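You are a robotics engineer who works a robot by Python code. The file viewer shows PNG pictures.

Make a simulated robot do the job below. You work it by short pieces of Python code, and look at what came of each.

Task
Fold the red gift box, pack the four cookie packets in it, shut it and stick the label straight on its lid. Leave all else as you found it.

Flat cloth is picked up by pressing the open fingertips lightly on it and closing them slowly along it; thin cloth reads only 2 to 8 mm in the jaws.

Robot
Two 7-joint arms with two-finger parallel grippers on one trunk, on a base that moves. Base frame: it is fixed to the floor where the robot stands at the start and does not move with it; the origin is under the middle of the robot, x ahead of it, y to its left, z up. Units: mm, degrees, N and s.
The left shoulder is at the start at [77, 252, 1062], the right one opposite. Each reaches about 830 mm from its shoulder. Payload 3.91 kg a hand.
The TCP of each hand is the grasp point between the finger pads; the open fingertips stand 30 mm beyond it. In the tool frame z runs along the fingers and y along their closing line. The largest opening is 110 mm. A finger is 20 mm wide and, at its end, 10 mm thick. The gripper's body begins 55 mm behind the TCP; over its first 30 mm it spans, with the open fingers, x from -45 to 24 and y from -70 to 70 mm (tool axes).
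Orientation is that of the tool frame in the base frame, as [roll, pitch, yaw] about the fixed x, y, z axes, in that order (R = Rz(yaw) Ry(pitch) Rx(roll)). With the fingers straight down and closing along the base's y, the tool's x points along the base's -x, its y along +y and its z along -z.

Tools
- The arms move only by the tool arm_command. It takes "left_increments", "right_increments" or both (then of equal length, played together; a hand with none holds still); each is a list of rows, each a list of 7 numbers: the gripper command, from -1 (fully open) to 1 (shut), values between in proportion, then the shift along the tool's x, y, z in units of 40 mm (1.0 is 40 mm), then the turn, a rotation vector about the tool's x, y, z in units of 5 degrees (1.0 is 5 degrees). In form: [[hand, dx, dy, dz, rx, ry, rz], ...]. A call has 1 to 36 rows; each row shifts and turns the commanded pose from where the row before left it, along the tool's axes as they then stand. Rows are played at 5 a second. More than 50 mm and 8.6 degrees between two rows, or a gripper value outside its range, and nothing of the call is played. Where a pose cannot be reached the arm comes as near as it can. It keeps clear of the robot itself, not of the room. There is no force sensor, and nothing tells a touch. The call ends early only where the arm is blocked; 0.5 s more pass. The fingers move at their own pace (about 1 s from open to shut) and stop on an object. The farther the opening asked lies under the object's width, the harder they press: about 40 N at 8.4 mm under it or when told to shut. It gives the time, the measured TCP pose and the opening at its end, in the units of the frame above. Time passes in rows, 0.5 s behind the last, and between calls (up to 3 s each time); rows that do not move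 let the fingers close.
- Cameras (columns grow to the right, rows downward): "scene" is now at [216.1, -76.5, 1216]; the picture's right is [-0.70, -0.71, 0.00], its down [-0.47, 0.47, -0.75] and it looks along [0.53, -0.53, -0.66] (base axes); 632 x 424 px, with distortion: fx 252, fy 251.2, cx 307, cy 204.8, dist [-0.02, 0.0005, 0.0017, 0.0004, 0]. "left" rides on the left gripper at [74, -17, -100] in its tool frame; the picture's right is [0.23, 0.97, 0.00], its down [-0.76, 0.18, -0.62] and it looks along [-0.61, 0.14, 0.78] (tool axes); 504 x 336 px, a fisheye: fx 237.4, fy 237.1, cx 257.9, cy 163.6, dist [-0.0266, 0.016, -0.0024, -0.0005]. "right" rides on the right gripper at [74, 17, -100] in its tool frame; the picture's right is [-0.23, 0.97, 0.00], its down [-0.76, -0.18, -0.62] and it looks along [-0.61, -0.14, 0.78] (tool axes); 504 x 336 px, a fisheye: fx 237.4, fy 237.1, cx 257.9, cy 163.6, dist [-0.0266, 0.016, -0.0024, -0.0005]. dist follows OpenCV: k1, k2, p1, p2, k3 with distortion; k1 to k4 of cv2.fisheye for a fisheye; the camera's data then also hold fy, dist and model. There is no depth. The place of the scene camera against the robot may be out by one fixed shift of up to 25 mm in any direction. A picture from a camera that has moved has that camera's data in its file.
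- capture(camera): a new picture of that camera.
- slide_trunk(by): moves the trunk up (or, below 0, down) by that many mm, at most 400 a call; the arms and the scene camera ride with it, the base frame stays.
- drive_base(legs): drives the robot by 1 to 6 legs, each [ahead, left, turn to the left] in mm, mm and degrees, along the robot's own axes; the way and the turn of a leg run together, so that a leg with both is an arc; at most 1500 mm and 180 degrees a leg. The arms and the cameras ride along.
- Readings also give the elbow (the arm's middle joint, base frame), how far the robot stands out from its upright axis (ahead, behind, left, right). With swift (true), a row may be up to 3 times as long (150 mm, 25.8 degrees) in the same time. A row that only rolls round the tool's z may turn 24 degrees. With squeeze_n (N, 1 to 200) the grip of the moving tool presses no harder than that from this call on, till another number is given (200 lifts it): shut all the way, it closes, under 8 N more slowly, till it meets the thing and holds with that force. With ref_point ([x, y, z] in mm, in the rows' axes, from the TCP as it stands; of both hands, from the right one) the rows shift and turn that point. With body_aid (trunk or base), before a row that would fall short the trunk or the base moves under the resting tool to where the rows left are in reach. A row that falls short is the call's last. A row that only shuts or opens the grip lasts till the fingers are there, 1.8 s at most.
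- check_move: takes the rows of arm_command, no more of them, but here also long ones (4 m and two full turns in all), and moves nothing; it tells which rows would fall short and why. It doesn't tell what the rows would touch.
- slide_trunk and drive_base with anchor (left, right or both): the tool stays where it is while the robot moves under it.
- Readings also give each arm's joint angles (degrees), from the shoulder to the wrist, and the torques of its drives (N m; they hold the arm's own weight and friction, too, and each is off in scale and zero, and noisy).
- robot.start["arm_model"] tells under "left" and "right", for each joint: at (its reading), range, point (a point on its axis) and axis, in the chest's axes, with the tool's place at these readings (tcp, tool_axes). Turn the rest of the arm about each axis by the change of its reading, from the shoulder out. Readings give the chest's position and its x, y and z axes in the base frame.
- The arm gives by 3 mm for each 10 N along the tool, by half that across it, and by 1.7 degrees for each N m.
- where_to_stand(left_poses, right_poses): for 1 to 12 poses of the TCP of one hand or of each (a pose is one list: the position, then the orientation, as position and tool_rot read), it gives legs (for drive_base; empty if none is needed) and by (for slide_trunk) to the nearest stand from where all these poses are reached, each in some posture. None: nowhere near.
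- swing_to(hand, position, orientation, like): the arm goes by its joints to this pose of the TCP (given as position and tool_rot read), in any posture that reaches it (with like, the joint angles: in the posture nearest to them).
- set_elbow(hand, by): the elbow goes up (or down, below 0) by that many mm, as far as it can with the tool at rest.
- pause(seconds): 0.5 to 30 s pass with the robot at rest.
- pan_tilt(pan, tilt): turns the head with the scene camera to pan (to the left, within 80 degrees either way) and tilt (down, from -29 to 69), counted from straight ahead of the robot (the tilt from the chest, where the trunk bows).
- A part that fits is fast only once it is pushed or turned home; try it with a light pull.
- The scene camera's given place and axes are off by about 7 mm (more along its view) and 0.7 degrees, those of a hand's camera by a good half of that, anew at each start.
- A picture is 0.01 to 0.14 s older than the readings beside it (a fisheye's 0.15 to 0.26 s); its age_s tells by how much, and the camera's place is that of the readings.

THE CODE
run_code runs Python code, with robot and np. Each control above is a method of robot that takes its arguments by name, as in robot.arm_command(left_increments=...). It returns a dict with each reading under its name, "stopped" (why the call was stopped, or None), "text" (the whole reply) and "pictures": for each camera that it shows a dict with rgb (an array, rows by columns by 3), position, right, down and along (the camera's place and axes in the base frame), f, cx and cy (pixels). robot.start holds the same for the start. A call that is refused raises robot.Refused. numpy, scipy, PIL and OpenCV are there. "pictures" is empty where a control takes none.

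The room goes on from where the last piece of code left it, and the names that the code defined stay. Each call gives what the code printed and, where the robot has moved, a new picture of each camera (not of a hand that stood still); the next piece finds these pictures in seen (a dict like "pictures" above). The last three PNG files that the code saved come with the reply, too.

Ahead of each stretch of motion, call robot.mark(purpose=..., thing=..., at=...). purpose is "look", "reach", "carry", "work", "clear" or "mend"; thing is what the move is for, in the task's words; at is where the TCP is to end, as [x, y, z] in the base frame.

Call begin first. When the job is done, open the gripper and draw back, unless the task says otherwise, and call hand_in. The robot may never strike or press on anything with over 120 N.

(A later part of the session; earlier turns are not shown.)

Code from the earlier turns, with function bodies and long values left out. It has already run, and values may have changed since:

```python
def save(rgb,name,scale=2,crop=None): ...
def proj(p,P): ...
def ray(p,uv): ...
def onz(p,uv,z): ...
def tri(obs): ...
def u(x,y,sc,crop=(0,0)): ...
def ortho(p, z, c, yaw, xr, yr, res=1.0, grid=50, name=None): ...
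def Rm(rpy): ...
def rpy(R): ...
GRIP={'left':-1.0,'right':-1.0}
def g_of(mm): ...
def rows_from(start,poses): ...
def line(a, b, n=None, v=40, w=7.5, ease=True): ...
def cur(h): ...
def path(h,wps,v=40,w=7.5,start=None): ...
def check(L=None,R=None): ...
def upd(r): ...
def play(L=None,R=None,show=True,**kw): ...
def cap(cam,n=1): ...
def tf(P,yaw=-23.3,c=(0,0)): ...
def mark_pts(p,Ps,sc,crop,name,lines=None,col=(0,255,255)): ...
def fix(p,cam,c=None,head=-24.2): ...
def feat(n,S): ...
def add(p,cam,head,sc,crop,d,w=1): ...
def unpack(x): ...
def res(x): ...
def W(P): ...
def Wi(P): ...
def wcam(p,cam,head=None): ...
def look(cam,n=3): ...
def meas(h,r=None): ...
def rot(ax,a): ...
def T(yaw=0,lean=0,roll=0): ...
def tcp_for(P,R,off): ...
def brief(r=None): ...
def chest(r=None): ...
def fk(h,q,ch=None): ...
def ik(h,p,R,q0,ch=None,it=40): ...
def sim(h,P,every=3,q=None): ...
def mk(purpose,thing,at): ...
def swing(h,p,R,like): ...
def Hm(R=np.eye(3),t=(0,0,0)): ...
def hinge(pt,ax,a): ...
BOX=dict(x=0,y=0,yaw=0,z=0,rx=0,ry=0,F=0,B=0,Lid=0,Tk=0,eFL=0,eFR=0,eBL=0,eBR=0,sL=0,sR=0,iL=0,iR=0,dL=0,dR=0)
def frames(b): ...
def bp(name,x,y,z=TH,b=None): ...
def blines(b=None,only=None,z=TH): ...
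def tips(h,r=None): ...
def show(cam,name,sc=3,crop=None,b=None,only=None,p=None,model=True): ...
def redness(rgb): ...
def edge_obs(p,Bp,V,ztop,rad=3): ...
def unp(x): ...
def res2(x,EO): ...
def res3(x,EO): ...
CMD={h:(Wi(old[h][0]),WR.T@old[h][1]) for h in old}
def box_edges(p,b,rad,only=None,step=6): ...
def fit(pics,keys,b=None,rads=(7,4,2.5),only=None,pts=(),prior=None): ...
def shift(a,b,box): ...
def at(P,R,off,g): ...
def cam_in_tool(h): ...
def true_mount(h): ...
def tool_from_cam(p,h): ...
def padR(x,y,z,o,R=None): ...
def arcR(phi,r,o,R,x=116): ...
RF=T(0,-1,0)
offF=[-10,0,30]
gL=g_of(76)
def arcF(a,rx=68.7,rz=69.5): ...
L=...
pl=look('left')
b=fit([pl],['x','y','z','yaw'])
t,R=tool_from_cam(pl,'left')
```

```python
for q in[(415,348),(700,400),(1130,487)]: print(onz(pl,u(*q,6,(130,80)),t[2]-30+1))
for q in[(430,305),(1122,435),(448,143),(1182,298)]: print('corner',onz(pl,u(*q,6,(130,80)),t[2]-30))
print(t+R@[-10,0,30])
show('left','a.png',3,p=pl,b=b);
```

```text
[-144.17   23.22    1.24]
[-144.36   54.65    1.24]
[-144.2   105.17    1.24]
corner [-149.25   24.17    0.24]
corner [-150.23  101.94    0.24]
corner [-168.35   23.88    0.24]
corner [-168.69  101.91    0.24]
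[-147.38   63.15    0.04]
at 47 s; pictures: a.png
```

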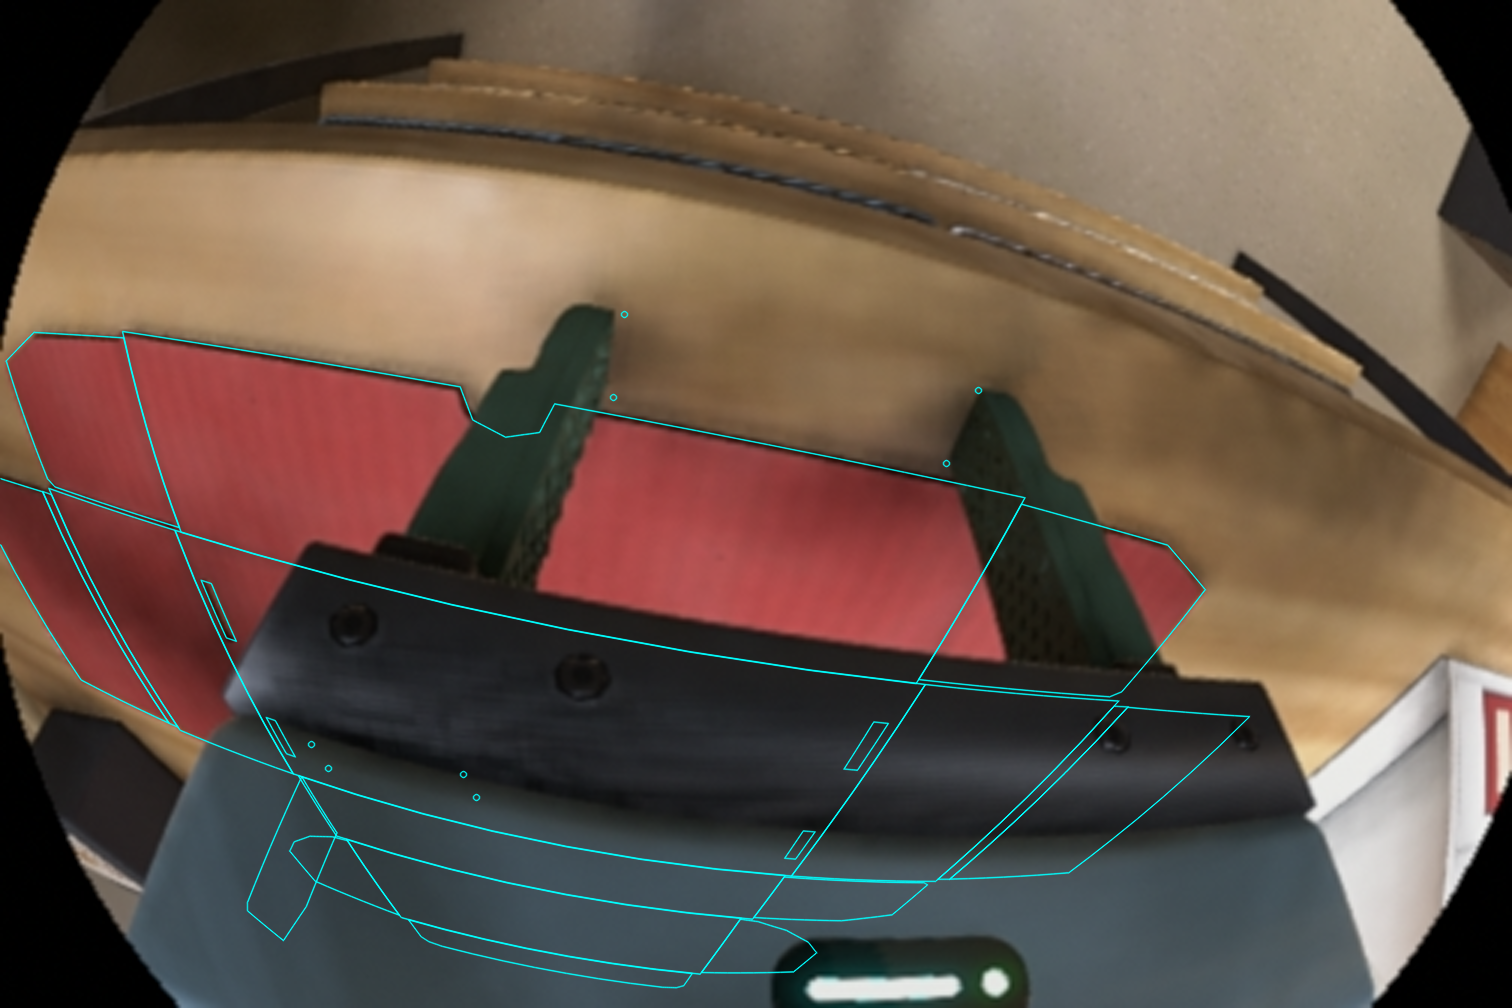

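```python
L=[at([-143,62,-1.5],RF,offF,gL),at([-140.5,62,-1],RF,offF,gL)]
mk('work','the red gift box (raise the front wall)',L[-1][0])
play(L); pl=look('left'); show('left','a.png',6,(130,80,390,200),p=pl,model=False);
```

```text
["left joints allow a turn about the tool's z of: [90.0, -250.0]"]
left pos [-152.9   64.7   29.9] open 75.3 err [-2.9  2.7  0.7] [ 0.1  0.9 -0.5] J [114.1, 26.8, -82.9, 124.6, -92.0, 96.7, -81.5] elb [-127.  370.  183.] tq [18.32, 1.51, 8.38, -2.48, -2.29, -0.42, 0.2]
right pos [ 50.5 -59.1  32.3] open 76.1 err [2.5 0.9 7.8] [ 0.1 -0.4 -0.2] J [119.9, 14.5, -86.9, 76.8, -93.0, 91.7, -129.2] elb [-127. -313.  215.] tq [11.45, -1.48, 2.68, 1.13, 0.94, -0.1, -0.12]
at 47 s; pictures: scene, left, a.png
```

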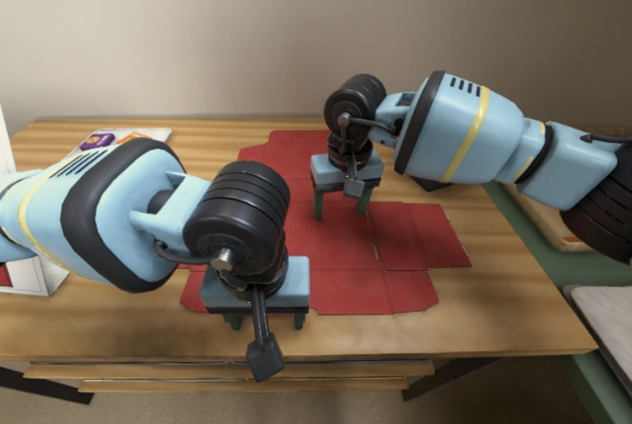

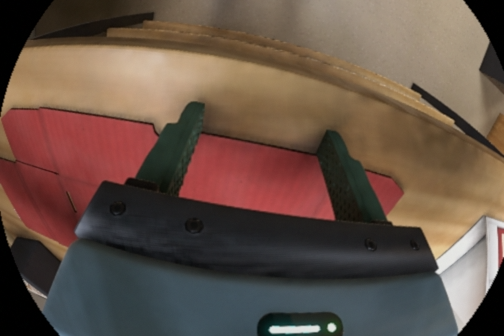

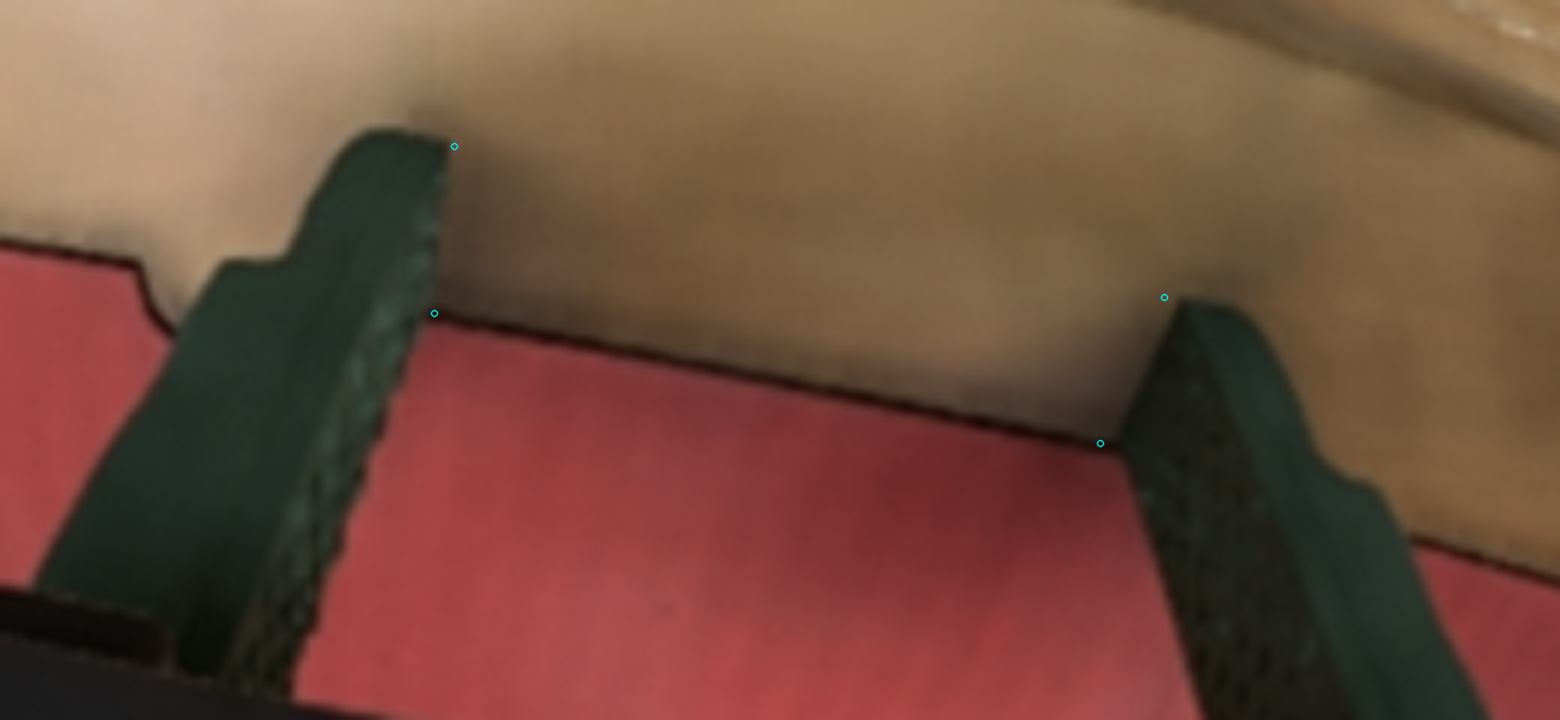

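```python
b=fit([look('scene')],['x','y','yaw']); BOX.update(x=b['x'],y=b['y'],yaw=b['yaw'])
def arcF(a,rx=68.3,rz=69.5): return at([-72-rx*np.cos(np.radians(a)),62,-0.5+rz*np.sin(np.radians(a))],RF,offF,gL)
L=[arcF(2),arcF(6),arcF(13),arcF(23)]
play(L); pl=show('left','a.png',4,(20,20,440,230),b=dict(BOX,F=22))
```

```text
{'x': (6.3, 0.1), 'y': (0.5, 0.2), 'yaw': (-0.4, 0.0)} [170] rms 0.39
["left joints allow a turn about the tool's z of: [90.0, -250.0]"]
left pos [-142.8   64.8   57.2] open 75.5 err [1.5 2.8 0.4] [0.  0.  0.2] J [116.7, 26.5, -80.2, 123.3, -88.8, 98.6, -81.6] elb [-127.  369.  200.] tq [16.75, -0.54, 7.01, 0.43, -0.07, -0.06, -0.16]
right pos [ 50.5 -58.9  31.6] open 76.0 err [2.5 1.1 7.1] [ 0.1 -0.4 -0.2] J [119.9, 14.4, -86.9, 76.9, -92.9, 91.8, -129.1] elb [-127. -313.  215.] tq [11.65, -0.85, 2.19, 0.53, 0.67, -0.04, -0.14]
at 48 s; pictures: scene, left, a.png
```

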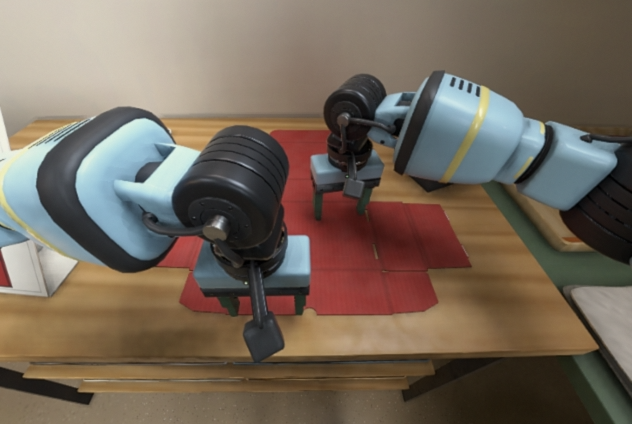

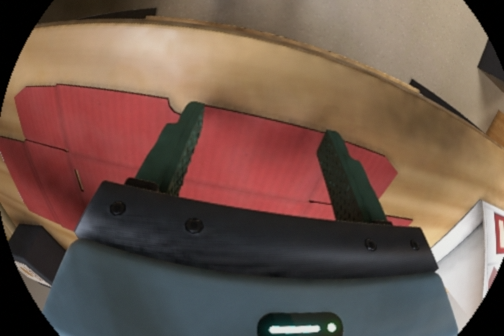

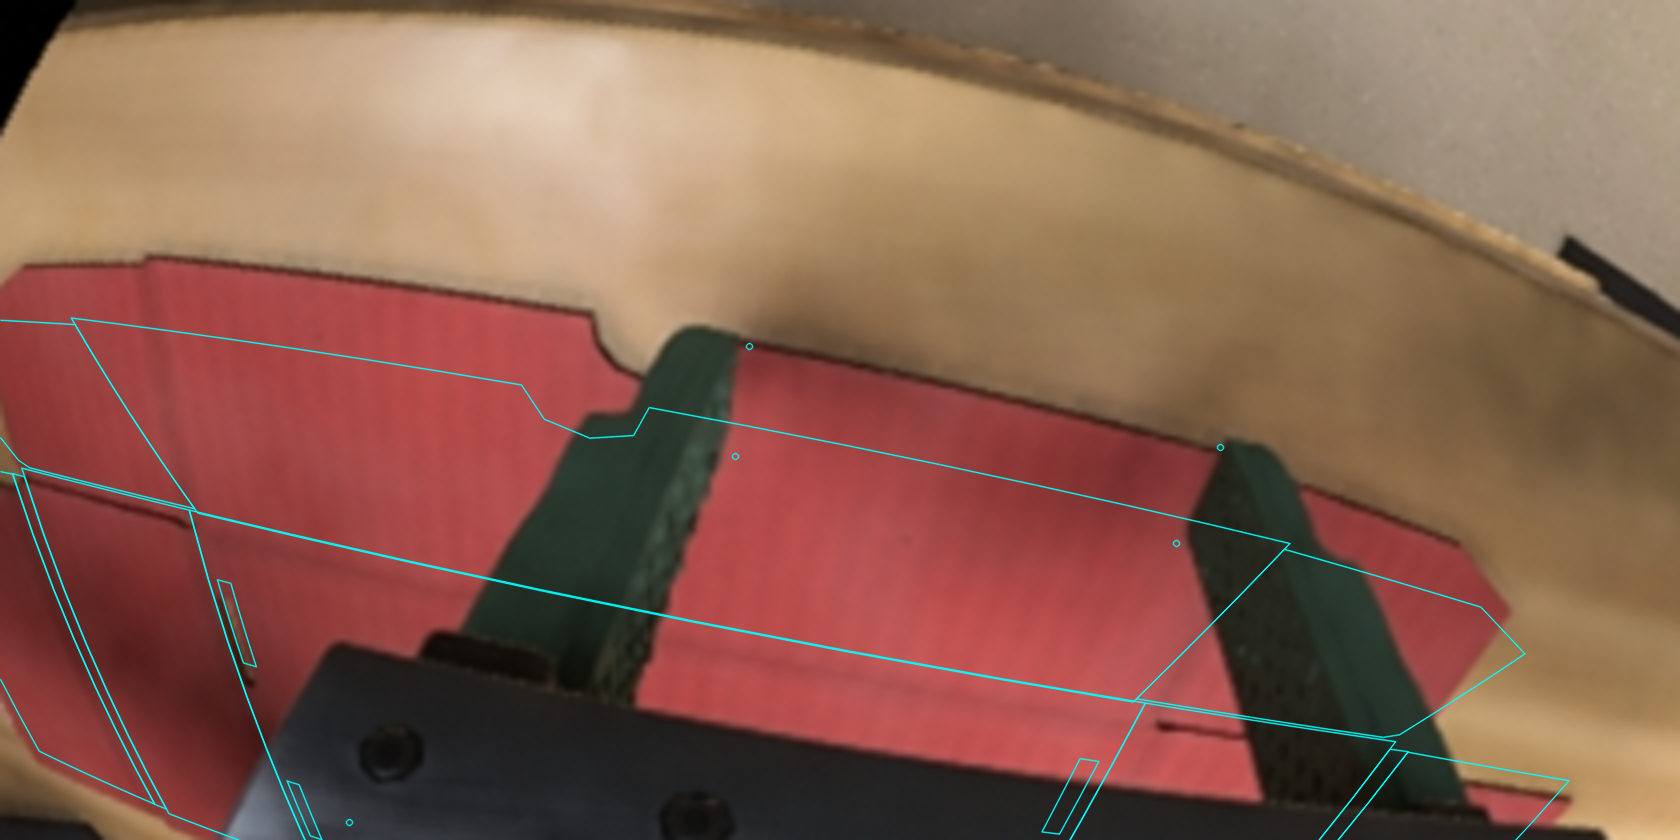

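```python
RF2=T(0,11,0)
Rr=path('right',[([-22,-60,24.5],None,None,{'n':5})])
L=path('left',[at([-226,62,24],T(0,6,0),offF,gL)+({'n':4},),at([-227,62,12],RF2,offF,gL)+({'n':1},)])
L2=L+[at([-222,62,-18],RF2,offF,gL)]
c=check(L2,Rr)['text']; print(c)
mk('mend','the red gift box (draw its front wall over the table edge)',Rr[-1][0])
if c.startswith('every'): play(L,Rr)
BOX['x']-=69
b=fit([look('scene')],['x','y','yaw'],rads=(9,6,4,2.5)); BOX.update(x=b['x'],y=b['y'],yaw=b['yaw'])
pl=look('left'); b=fit([pl],['x','y','z','yaw']); t,R=tool_from_cam(pl,'left'); print(t,t-[b['x'],b['y'],b['z']],CMD['left'][0])
show('left','a.png',3,p=pl);
```

```text
left hand would fall short: row 5 (row 5: joint 4 at its end (1 is at the shoulder); short by 4.0 mm and 1.0 degrees; another posture of the arm reaches the last pose; with body_aid the robot looks for a place from which the rows are in reach)
{'x': (-65.1, 0.3), 'y': (2.2, 0.3), 'yaw': (-0.9, 0.2)} [67] rms 1.04
{'x': (-63.5, 0.2), 'y': (4.1, 0.4), 'z': (2.8, 0.3), 'yaw': (-0.7, 0.1)} [74] rms 1.42
[-143.26   64.47   57.52] [-79.75  60.36  54.69] [-144.35   62.     56.83]
at 48 s; pictures: scene, a.png
```

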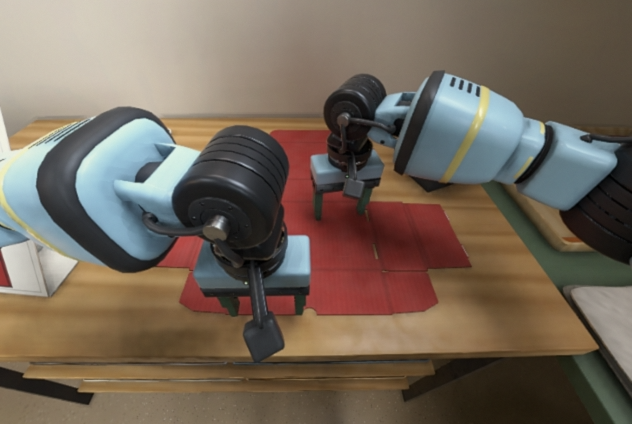

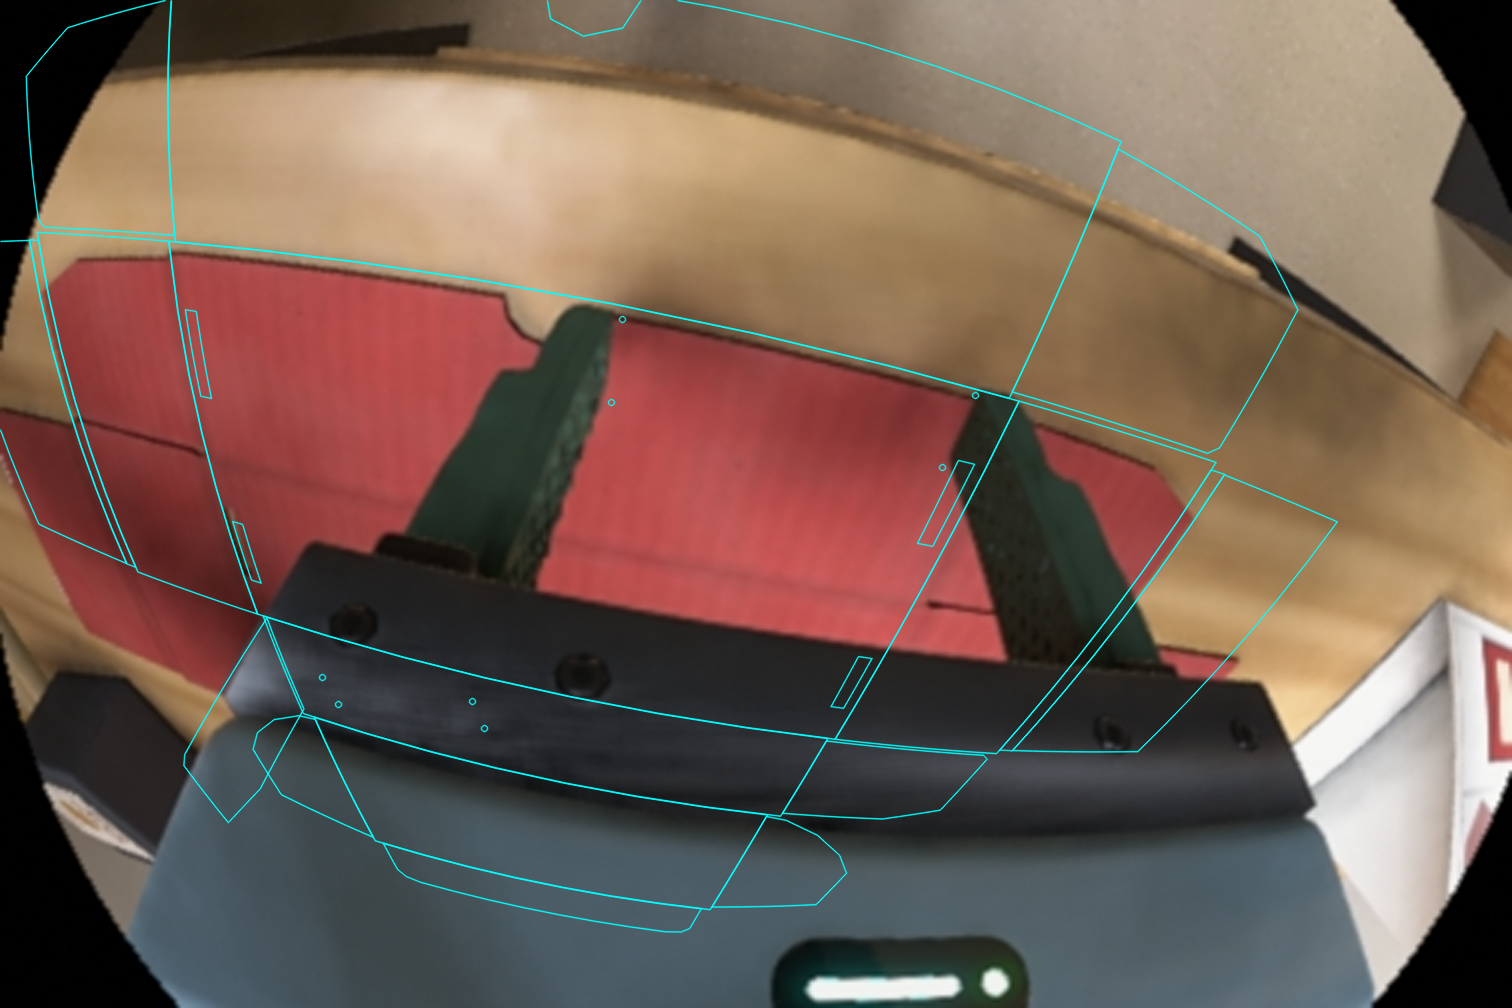

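```python
BOX.update(x=6.3,y=0.5,yaw=-0.4)
RF2=T(0,6,0)
Rr=path('right',[([-21,-60,24.5],None,None,{'n':5})])
L=path('left',[at([-222,58,24],T(0,4,0),offF,gL)+({'n':4},),at([-224,58,12],RF2,offF,gL)+({'n':1},)])
L2=L+[at([-220,58,-20],RF2,offF,gL)]
c=check(L2,Rr)['text']; print(c)
assert c.startswith('every')
play(L,Rr)
BOX['x']-=67
b=fit([look('scene')],['x','y','yaw'],rads=(9,6,4,2.5)); BOX.update(x=b['x'],y=b['y'],yaw=b['yaw'])
pl=look('left'); show('left','a.png',3,p=pl);
```

```text
every row is in reach
["left joints allow a turn about the tool's z of: [110.0, -230.0]", "right joints allow a turn about the tool's z of: [290.0, -50.0]"]
left pos [-234.7   58.7   42. ] open 75.5 err [2.4 0.7 1.2] [0.1 0.2 0.2] J [117.8, 19.7, -84.4, 141.0, -94.3, 99.1, -57.5] elb [-113.  329.  200.] tq [13.58, -0.79, 5.46, 0.51, 0.13, -0.15, -0.01]
right pos [-17.8 -58.8  31. ] open 76.1 err [3.2 1.2 6.5] [ 0.1 -0.5 -0.1] J [119.5, 20.5, -86.4, 95.8, -92.8, 92.6, -116.5] elb [-136. -347.  210.] tq [10.13, -1.25, 1.65, 1.5, 1.4, 0.4, 0.02]
{'x': (-30.9, 0.1), 'y': (0.1, 0.1), 'yaw': (-2.5, 0.0)} [199] rms 0.68
at 50 s; pictures: scene, right, left, a.png
```

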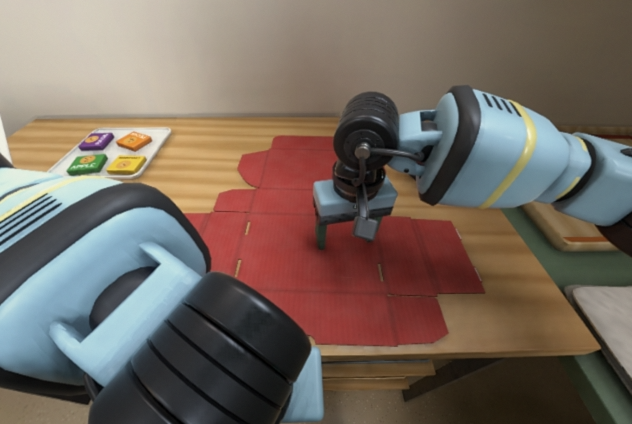

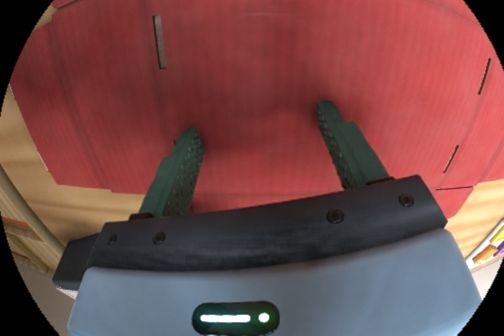

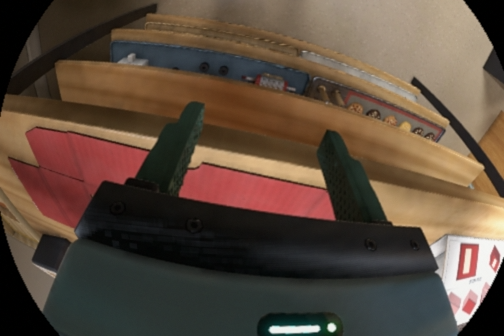

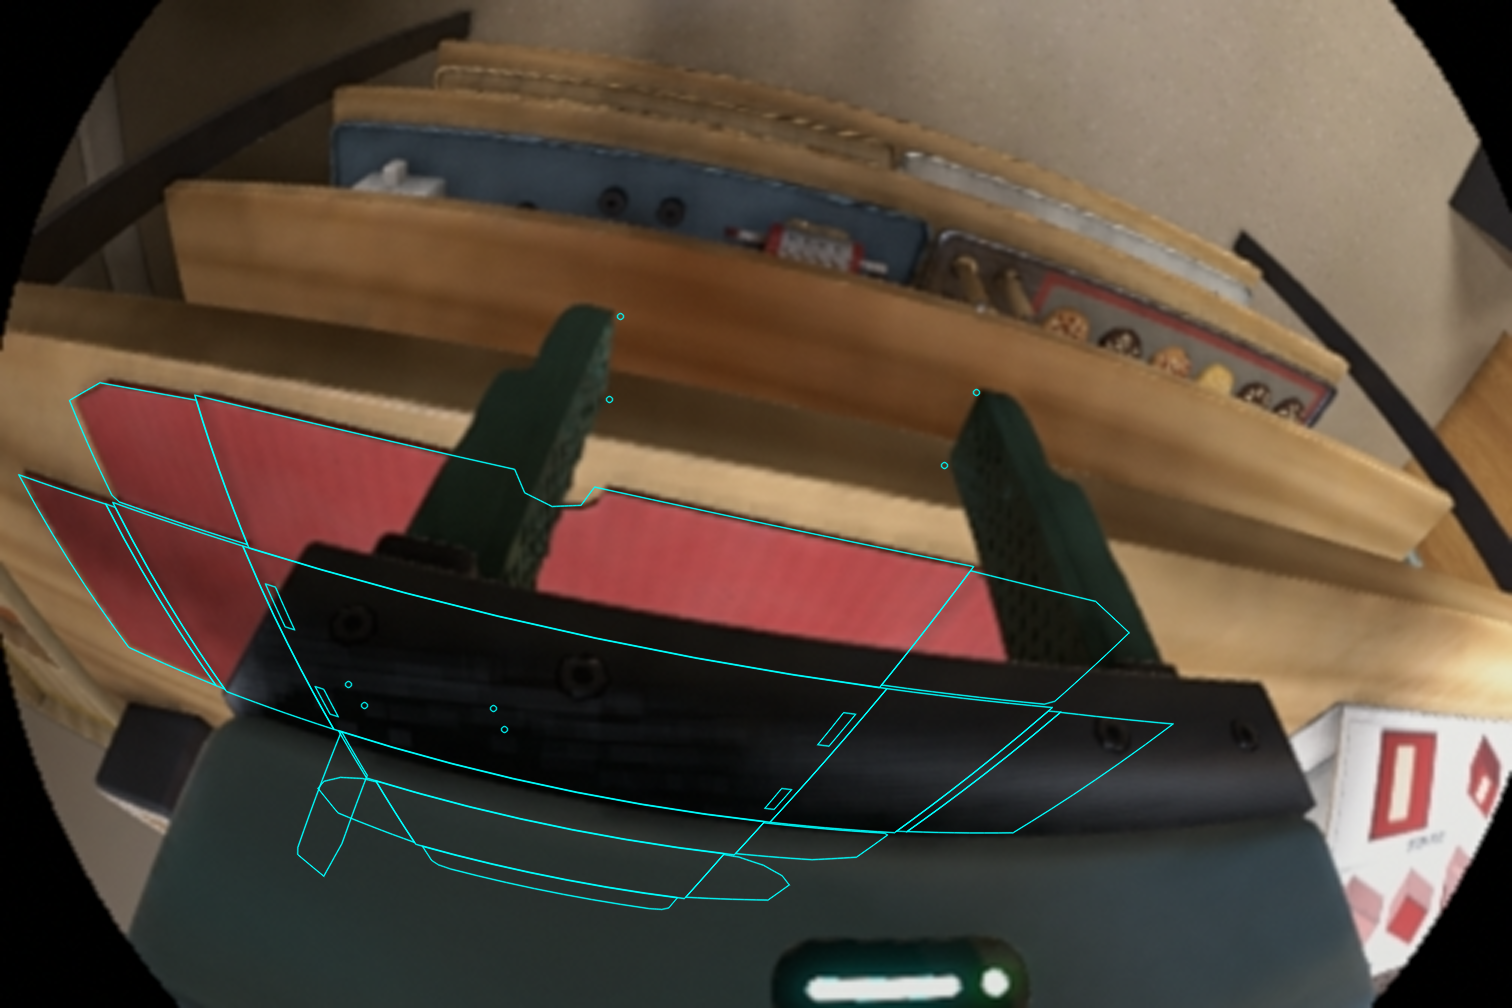

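```python
Rr=path('right',[([-17,-58,38],None,None,{'n':1}),([30,-52,40],None,None,{'n':2}),([38,-50,33],None,None,{'n':1}),([38,-50,23],None,None,{'n':1}),([38,-50,23],None,None,{'n':1}),([-27,-54,23],None,None,{'n':5})])
c=check(None,Rr)['text']; print(c); assert c.startswith('every')
mk('mend','the red gift box (draw its front wall over the table edge)',Rr[-1][0])
play(None,Rr)
BOX['x']-=33; BOX['yaw']-=1.5
b=fit([look('scene')],['x','y','yaw'],rads=(12,9,6,4,2.5)); BOX.update(x=b['x'],y=b['y'],yaw=b['yaw'])
pl=look('left'); show('left','a.png',3,p=pl); print(bp('F',-152.6,15),bp('F',-152.6,105))
```

```text
every row is in reach
["right joints allow a turn about the tool's z of: [290.0, -50.0]"]
left pos [-234.9   58.9   42. ] open 75.5 err [2.2 0.9 1.2] [0.1 0.1 0.3] J [117.7, 19.7, -84.5, 141.0, -94.5, 99.1, -57.6] elb [-113.  329.  200.] tq [13.77, 0.63, 5.86, 0.69, -0.07, -0.12, -0.23]
right pos [-21.2 -52.1  32.6] open 76.0 err [5.8 1.9 9.6] [ 0.4 -1.  -0.1] J [119.8, 19.8, -87.0, 96.4, -92.9, 91.9, -115.2] elb [-136. -342.  208.] tq [6.91, -1.72, -0.88, 2.05, 2.24, 0.73, -0.01]
{'x': (-65.3, 0.2), 'y': (-1.0, 0.1), 'yaw': (-3.7, 0.0)} [176] rms 0.69
[-216.59   23.86    2.  ] [-210.76  113.67    2.  ]
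at 53 s; pictures: scene, right, a.png
```

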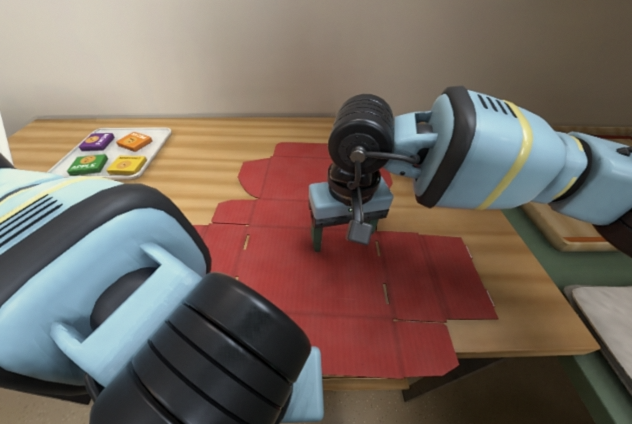

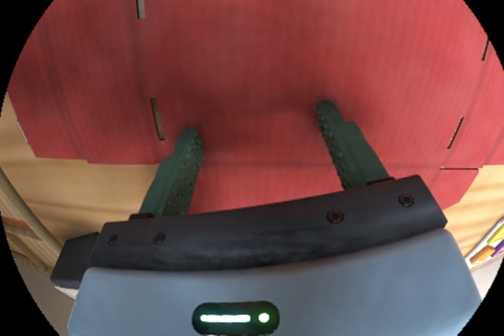

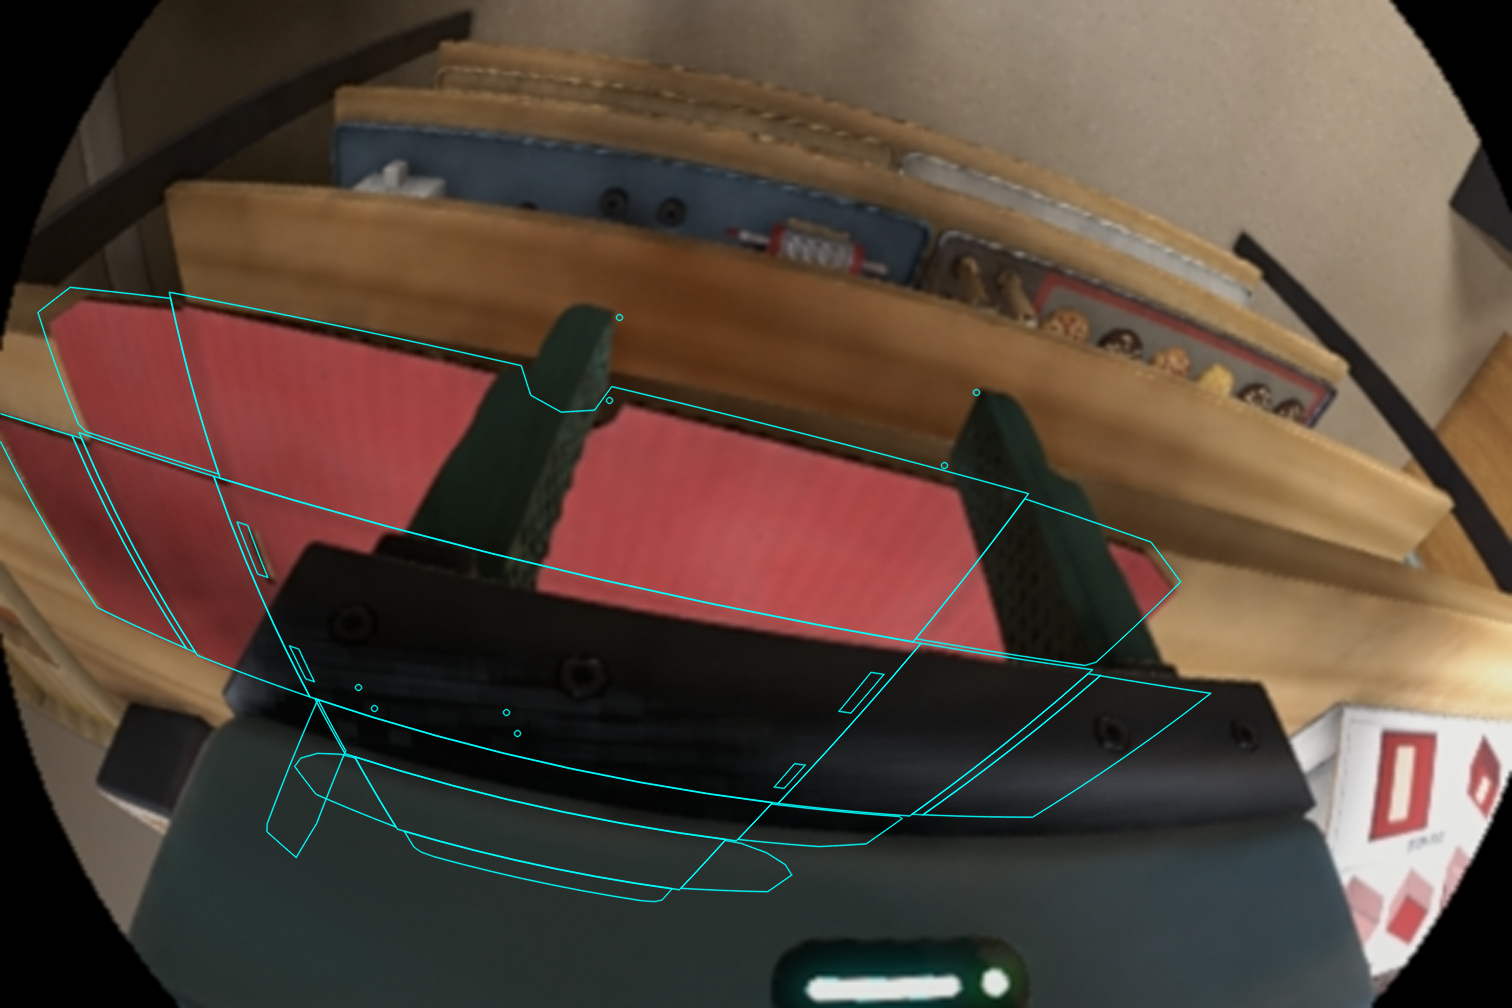

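```python
BOX.update(x=-64.3,y=0)
def bx(P): return rot('z',BOX['yaw'])@np.array(P,float)+[BOX['x'],BOX['y'],0]
def TB(yaw=0,lean=0,roll=0): return T(yaw+BOX['yaw'],lean,roll)
offC=[-10,0,12]; yF=63
def arcF(a,lean,r=67.3): return at(bx([-80-r*np.cos(np.radians(a)),yF,1+(r+3)*np.sin(np.radians(a))]),TB(0,lean),offC,gL)
L=[at(bx([-160,yF,14]),TB(0,6),offC,gL),at(bx([-158,yF,1]),TB(0,6),offC,gL),at(bx([-151,yF,0]),TB(0,6),offC,gL),arcF(0,7),arcF(5,9),arcF(12,11),arcF(22,14),arcF(34,16),arcF(48,16)]
Rr=[([-22,-53,24],CMD['right'][1],GRIP['right'])]
c=check(L,Rr)['text']; print(c); assert c.startswith('every')
mk('work','the red gift box (raise the front wall)',L[-1][0])
play(L,Rr); pl=show('left','a.png',3,b=dict(BOX,F=50))
```

```text
every row is in reach
["left joints allow a turn about the tool's z of: [110.0, -240.0]", "right joints allow a turn about the tool's z of: [290.0, -50.0]"]
left pos [-200.7   72.2   63.1] open 75.3 err [-2.8  0.4  1.1] [ 0.3  0.7 -0.7] J [124.4, 24.4, -86.4, 142.6, -98.9, 98.0, -65.4] elb [-118.  355.  237.] tq [15.31, 1.35, 6.8, -2.81, -1.6, 0.22, 0.02]
right pos [-19.8 -52.7  31.1] open 76.1 err [2.2 0.3 7.1] [-0.  -0.5 -0.4] J [119.7, 19.4, -87.0, 95.1, -92.5, 92.2, -115.9] elb [-134. -341.  212.] tq [10.09, -2.08, 1.83, 0.85, 0.82, -0.39, -0.08]
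at 55 s; pictures: scene, left, a.png
```

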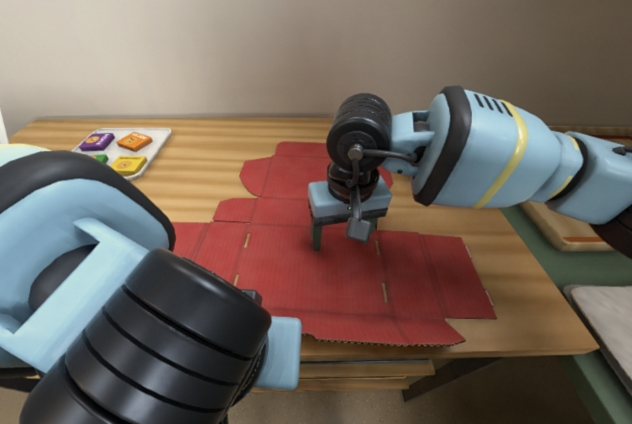

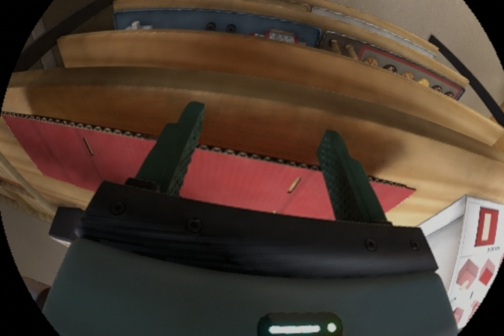

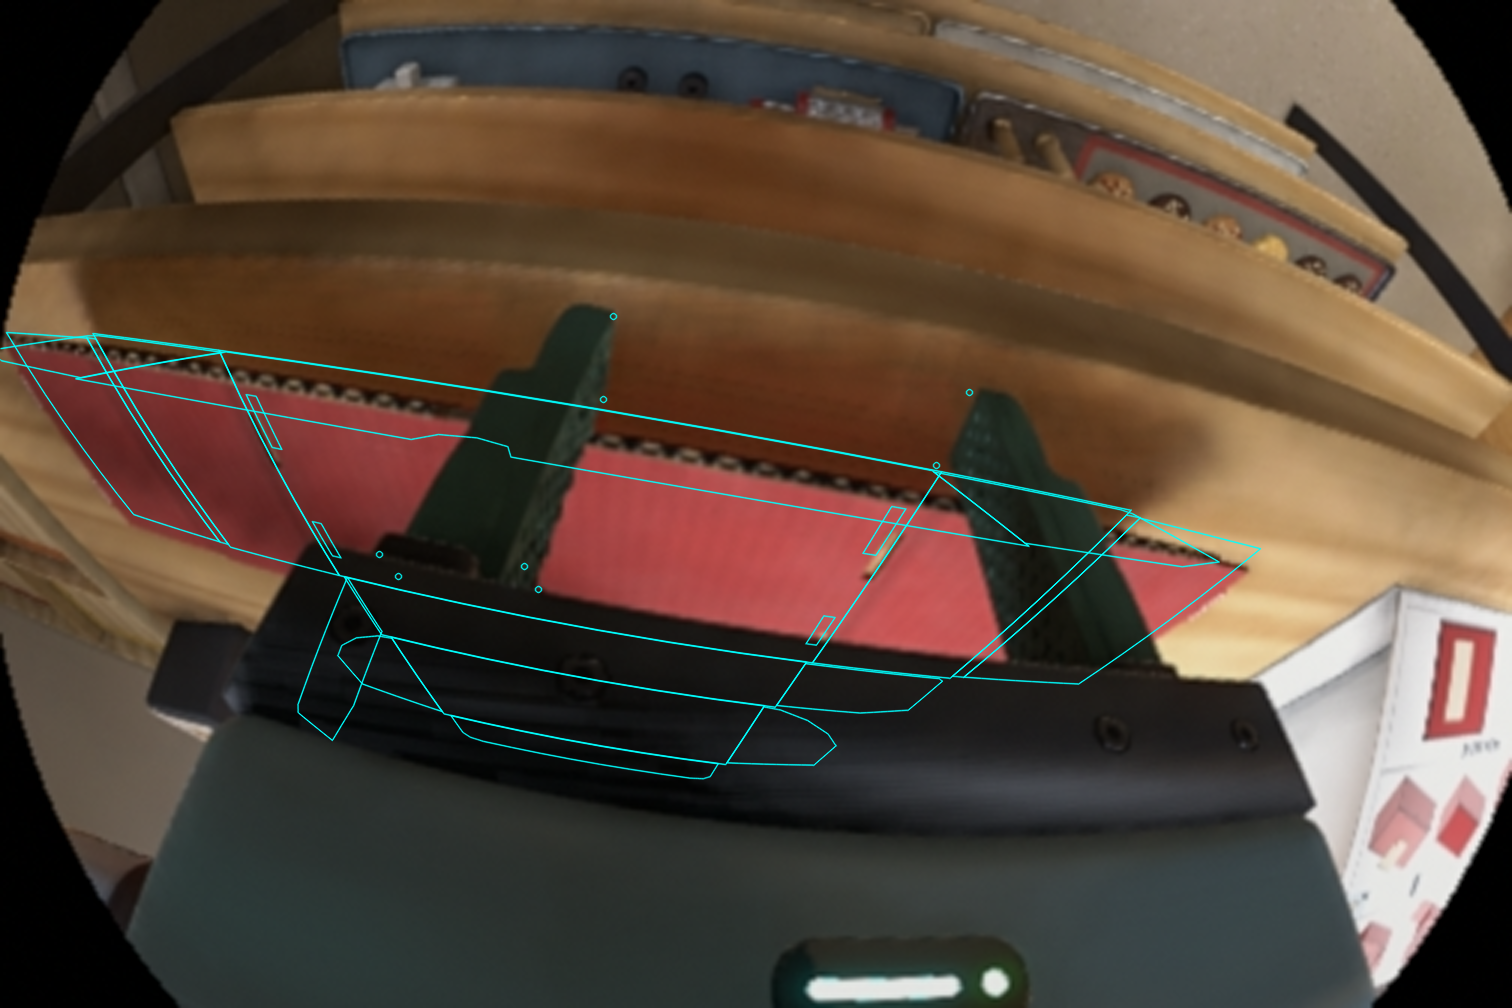

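```python
def arcF2(a,r,lean,off=offF):
    t=np.radians(a); return at(bx([-80-r*np.cos(t)-1.5*np.sin(t),yF,1.5+r*np.sin(t)-1.5*np.cos(t)]),TB(0,lean),off,gL)
L=[arcF(61,15,69),arcF(76,14,69),arcF2(92,53,13),arcF2(110,55,13),arcF2(128,57,13),arcF2(145,58,13),arcF2(158,58,13),arcF2(169,42,13,[10,0,30]),arcF2(177,42,13,[10,0,30])]
c=check(L)['text']; print(c,L[-1][0]); assert c.startswith('every')
mk('work','the red gift box (fold the front wall flat to set its crease)',L[-1][0])
play(L); print(np.round(tips('left'),1)); pl=show('left','a.png',3,b=dict(BOX,F=173)); show('right','b.png',3,b=dict(BOX,F=173));
```

```text
every row is in reach [-95.29  65.14  36.68]
["left joints allow a turn about the tool's z of: [80.0, -260.0]"]
left pos [-103.6   67.3   50.5] open 75.2 err [-8.3  2.2 13.8] [-0.1 -0.2 -0.6] J [122.6, 28.2, -87.4, 124.8, -101.3, 92.8, -86.4] elb [-130.  375.  222.] tq [9.72, 1.31, 1.08, -4.06, -2.2, -0.43, 0.05]
right pos [-19.6 -51.9  32. ] open 76.1 err [2.4 1.1 8. ] [ 0.1 -0.7 -0.2] J [119.9, 19.4, -86.9, 95.2, -92.6, 92.2, -115.9] elb [-133. -340.  212.] tq [10.26, -2.36, 1.98, 1.99, 1.62, 0.07, -0.03]
[[ -89.9   28.5   23.6]
 [ -84.2  103.5   23.5]
 [-109.3   30.    19.1]
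 [-103.6  105.    18.9]]
at 58 s; pictures: scene, left, a.png, b.png
```

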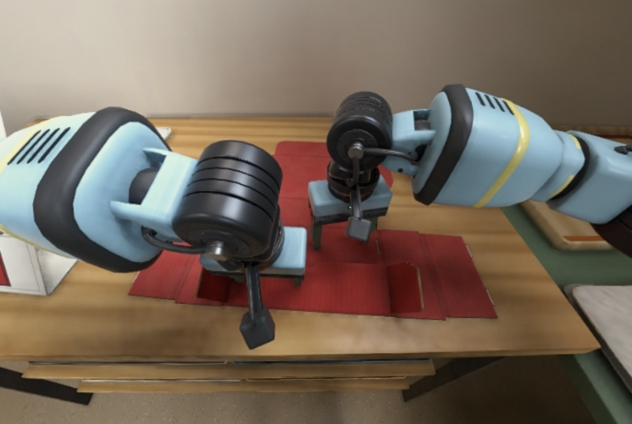

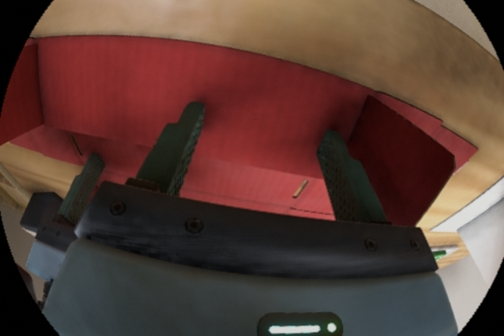

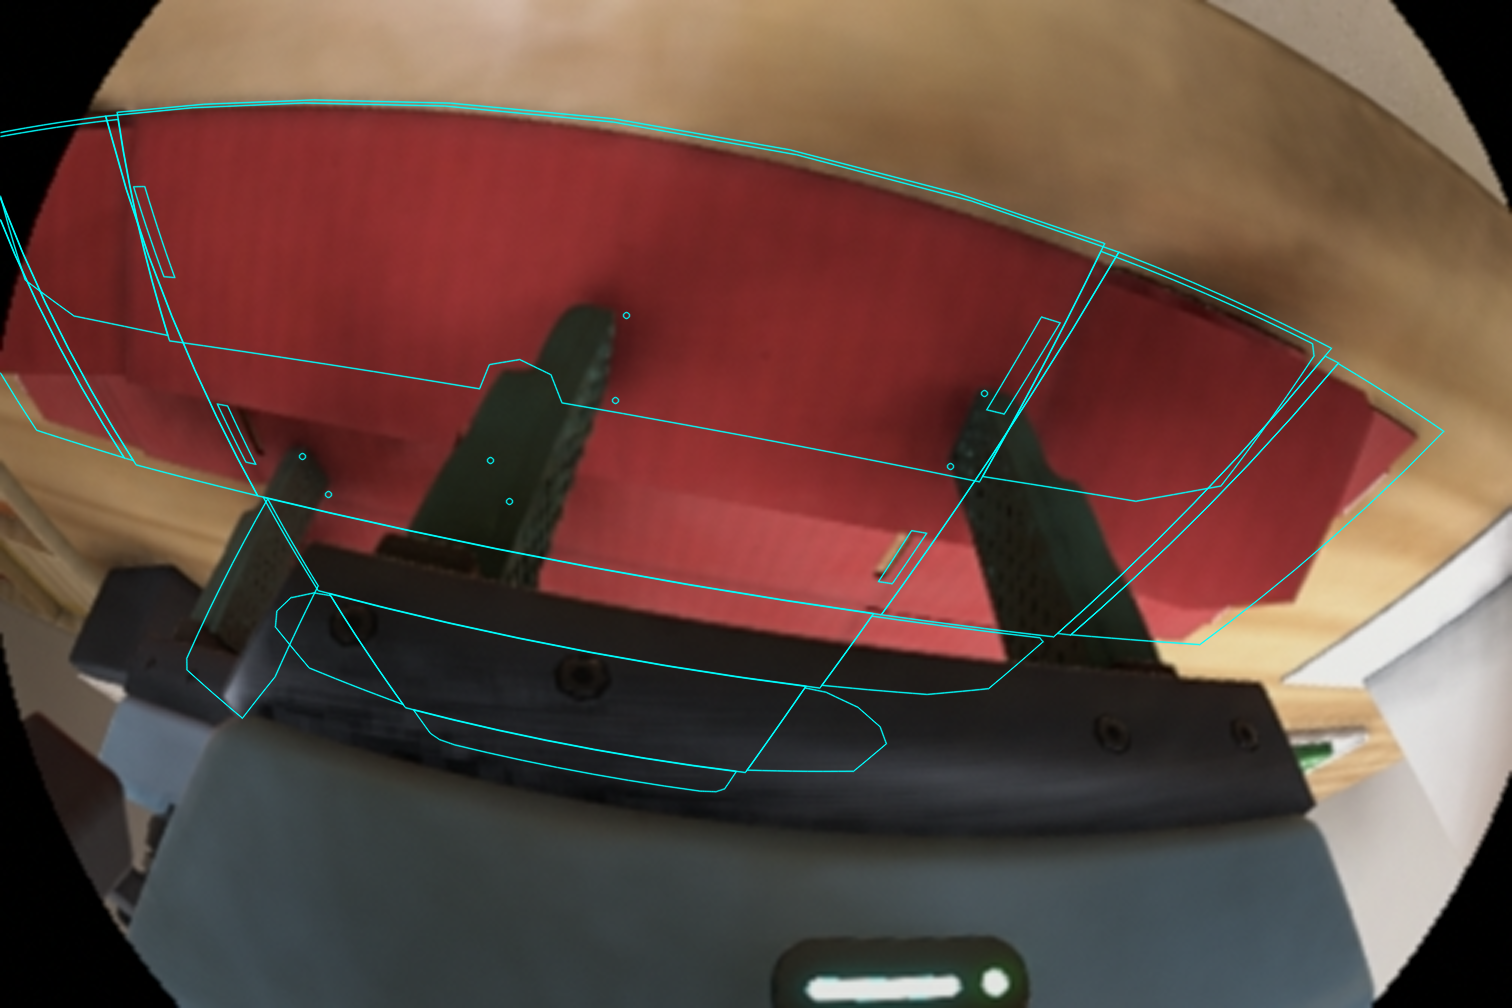

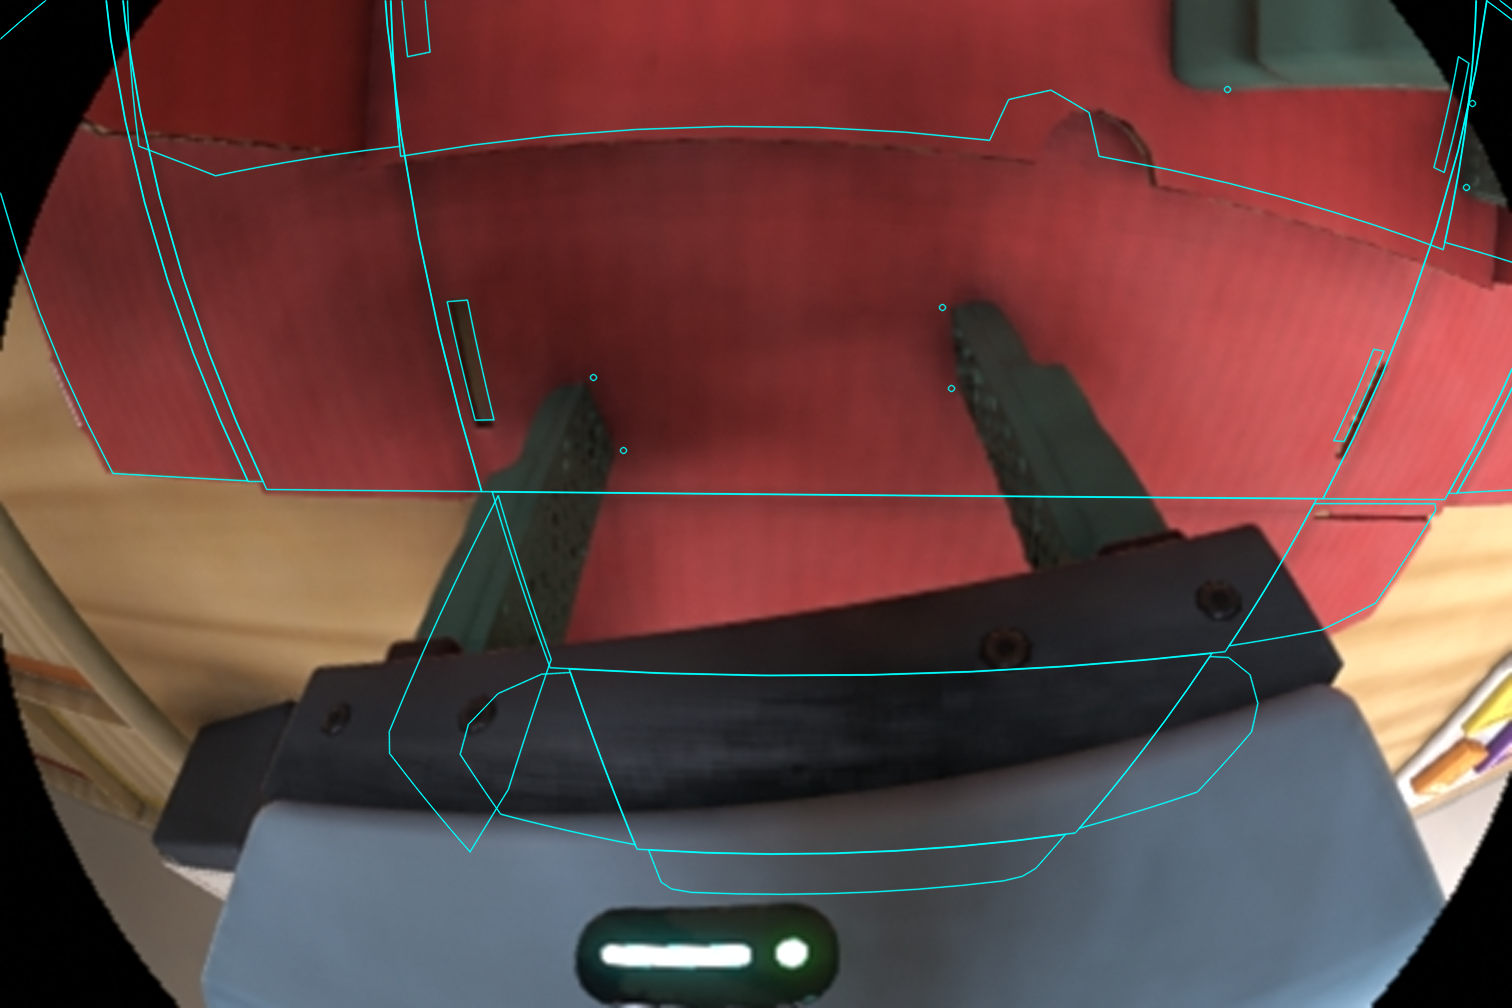

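```python
pr=look('right'); ps=look('scene',5)
b=fit([ps],['x','y','yaw'],only=['base','sL','sR','iL','iR','pL','pR','Lid','Tk','dL','dR','eBL'],b=dict(BOX,F=160))
BOX.update(x=b['x'],y=b['y'],yaw=b['yaw'])
b=fit([pl],['F','eFL','x','y'],b=dict(BOX,F=160,eFL=-30,eFR=-30),rads=(0,),pts=[(pl,'F',(-152.6,-120),np.array(u(133,383,3))),(pl,'eFL',(-134.6,195.4),np.array(u(1298,600,3))),(pl,'eFL',(-83,195.4),np.array(u(1372,392,3))),(pl,'iL',(-73.6,275.4),np.array(u(1417,433,3))),(pl,'base',(58,116.7),np.array(u(878,575,3)))],prior={'F':50,'eFL':60,'x':3,'y':3})
show('scene','a.png',6,(170,215,450,335),p=ps,model=False); show('left','b.png',3,p=pl,b=b);
```

```text
{'x': (-62.0, 0.1), 'y': (-0.9, 0.2), 'yaw': (-4.3, 0.0)} [169] rms 0.38
{'F': (152.1, 0.5), 'eFL': (-25.7, 1.3), 'x': (-63.1, 0.3), 'y': (-1.2, 0.4)} [0] rms 4.92
at 58 s; pictures: a.png, b.png
```

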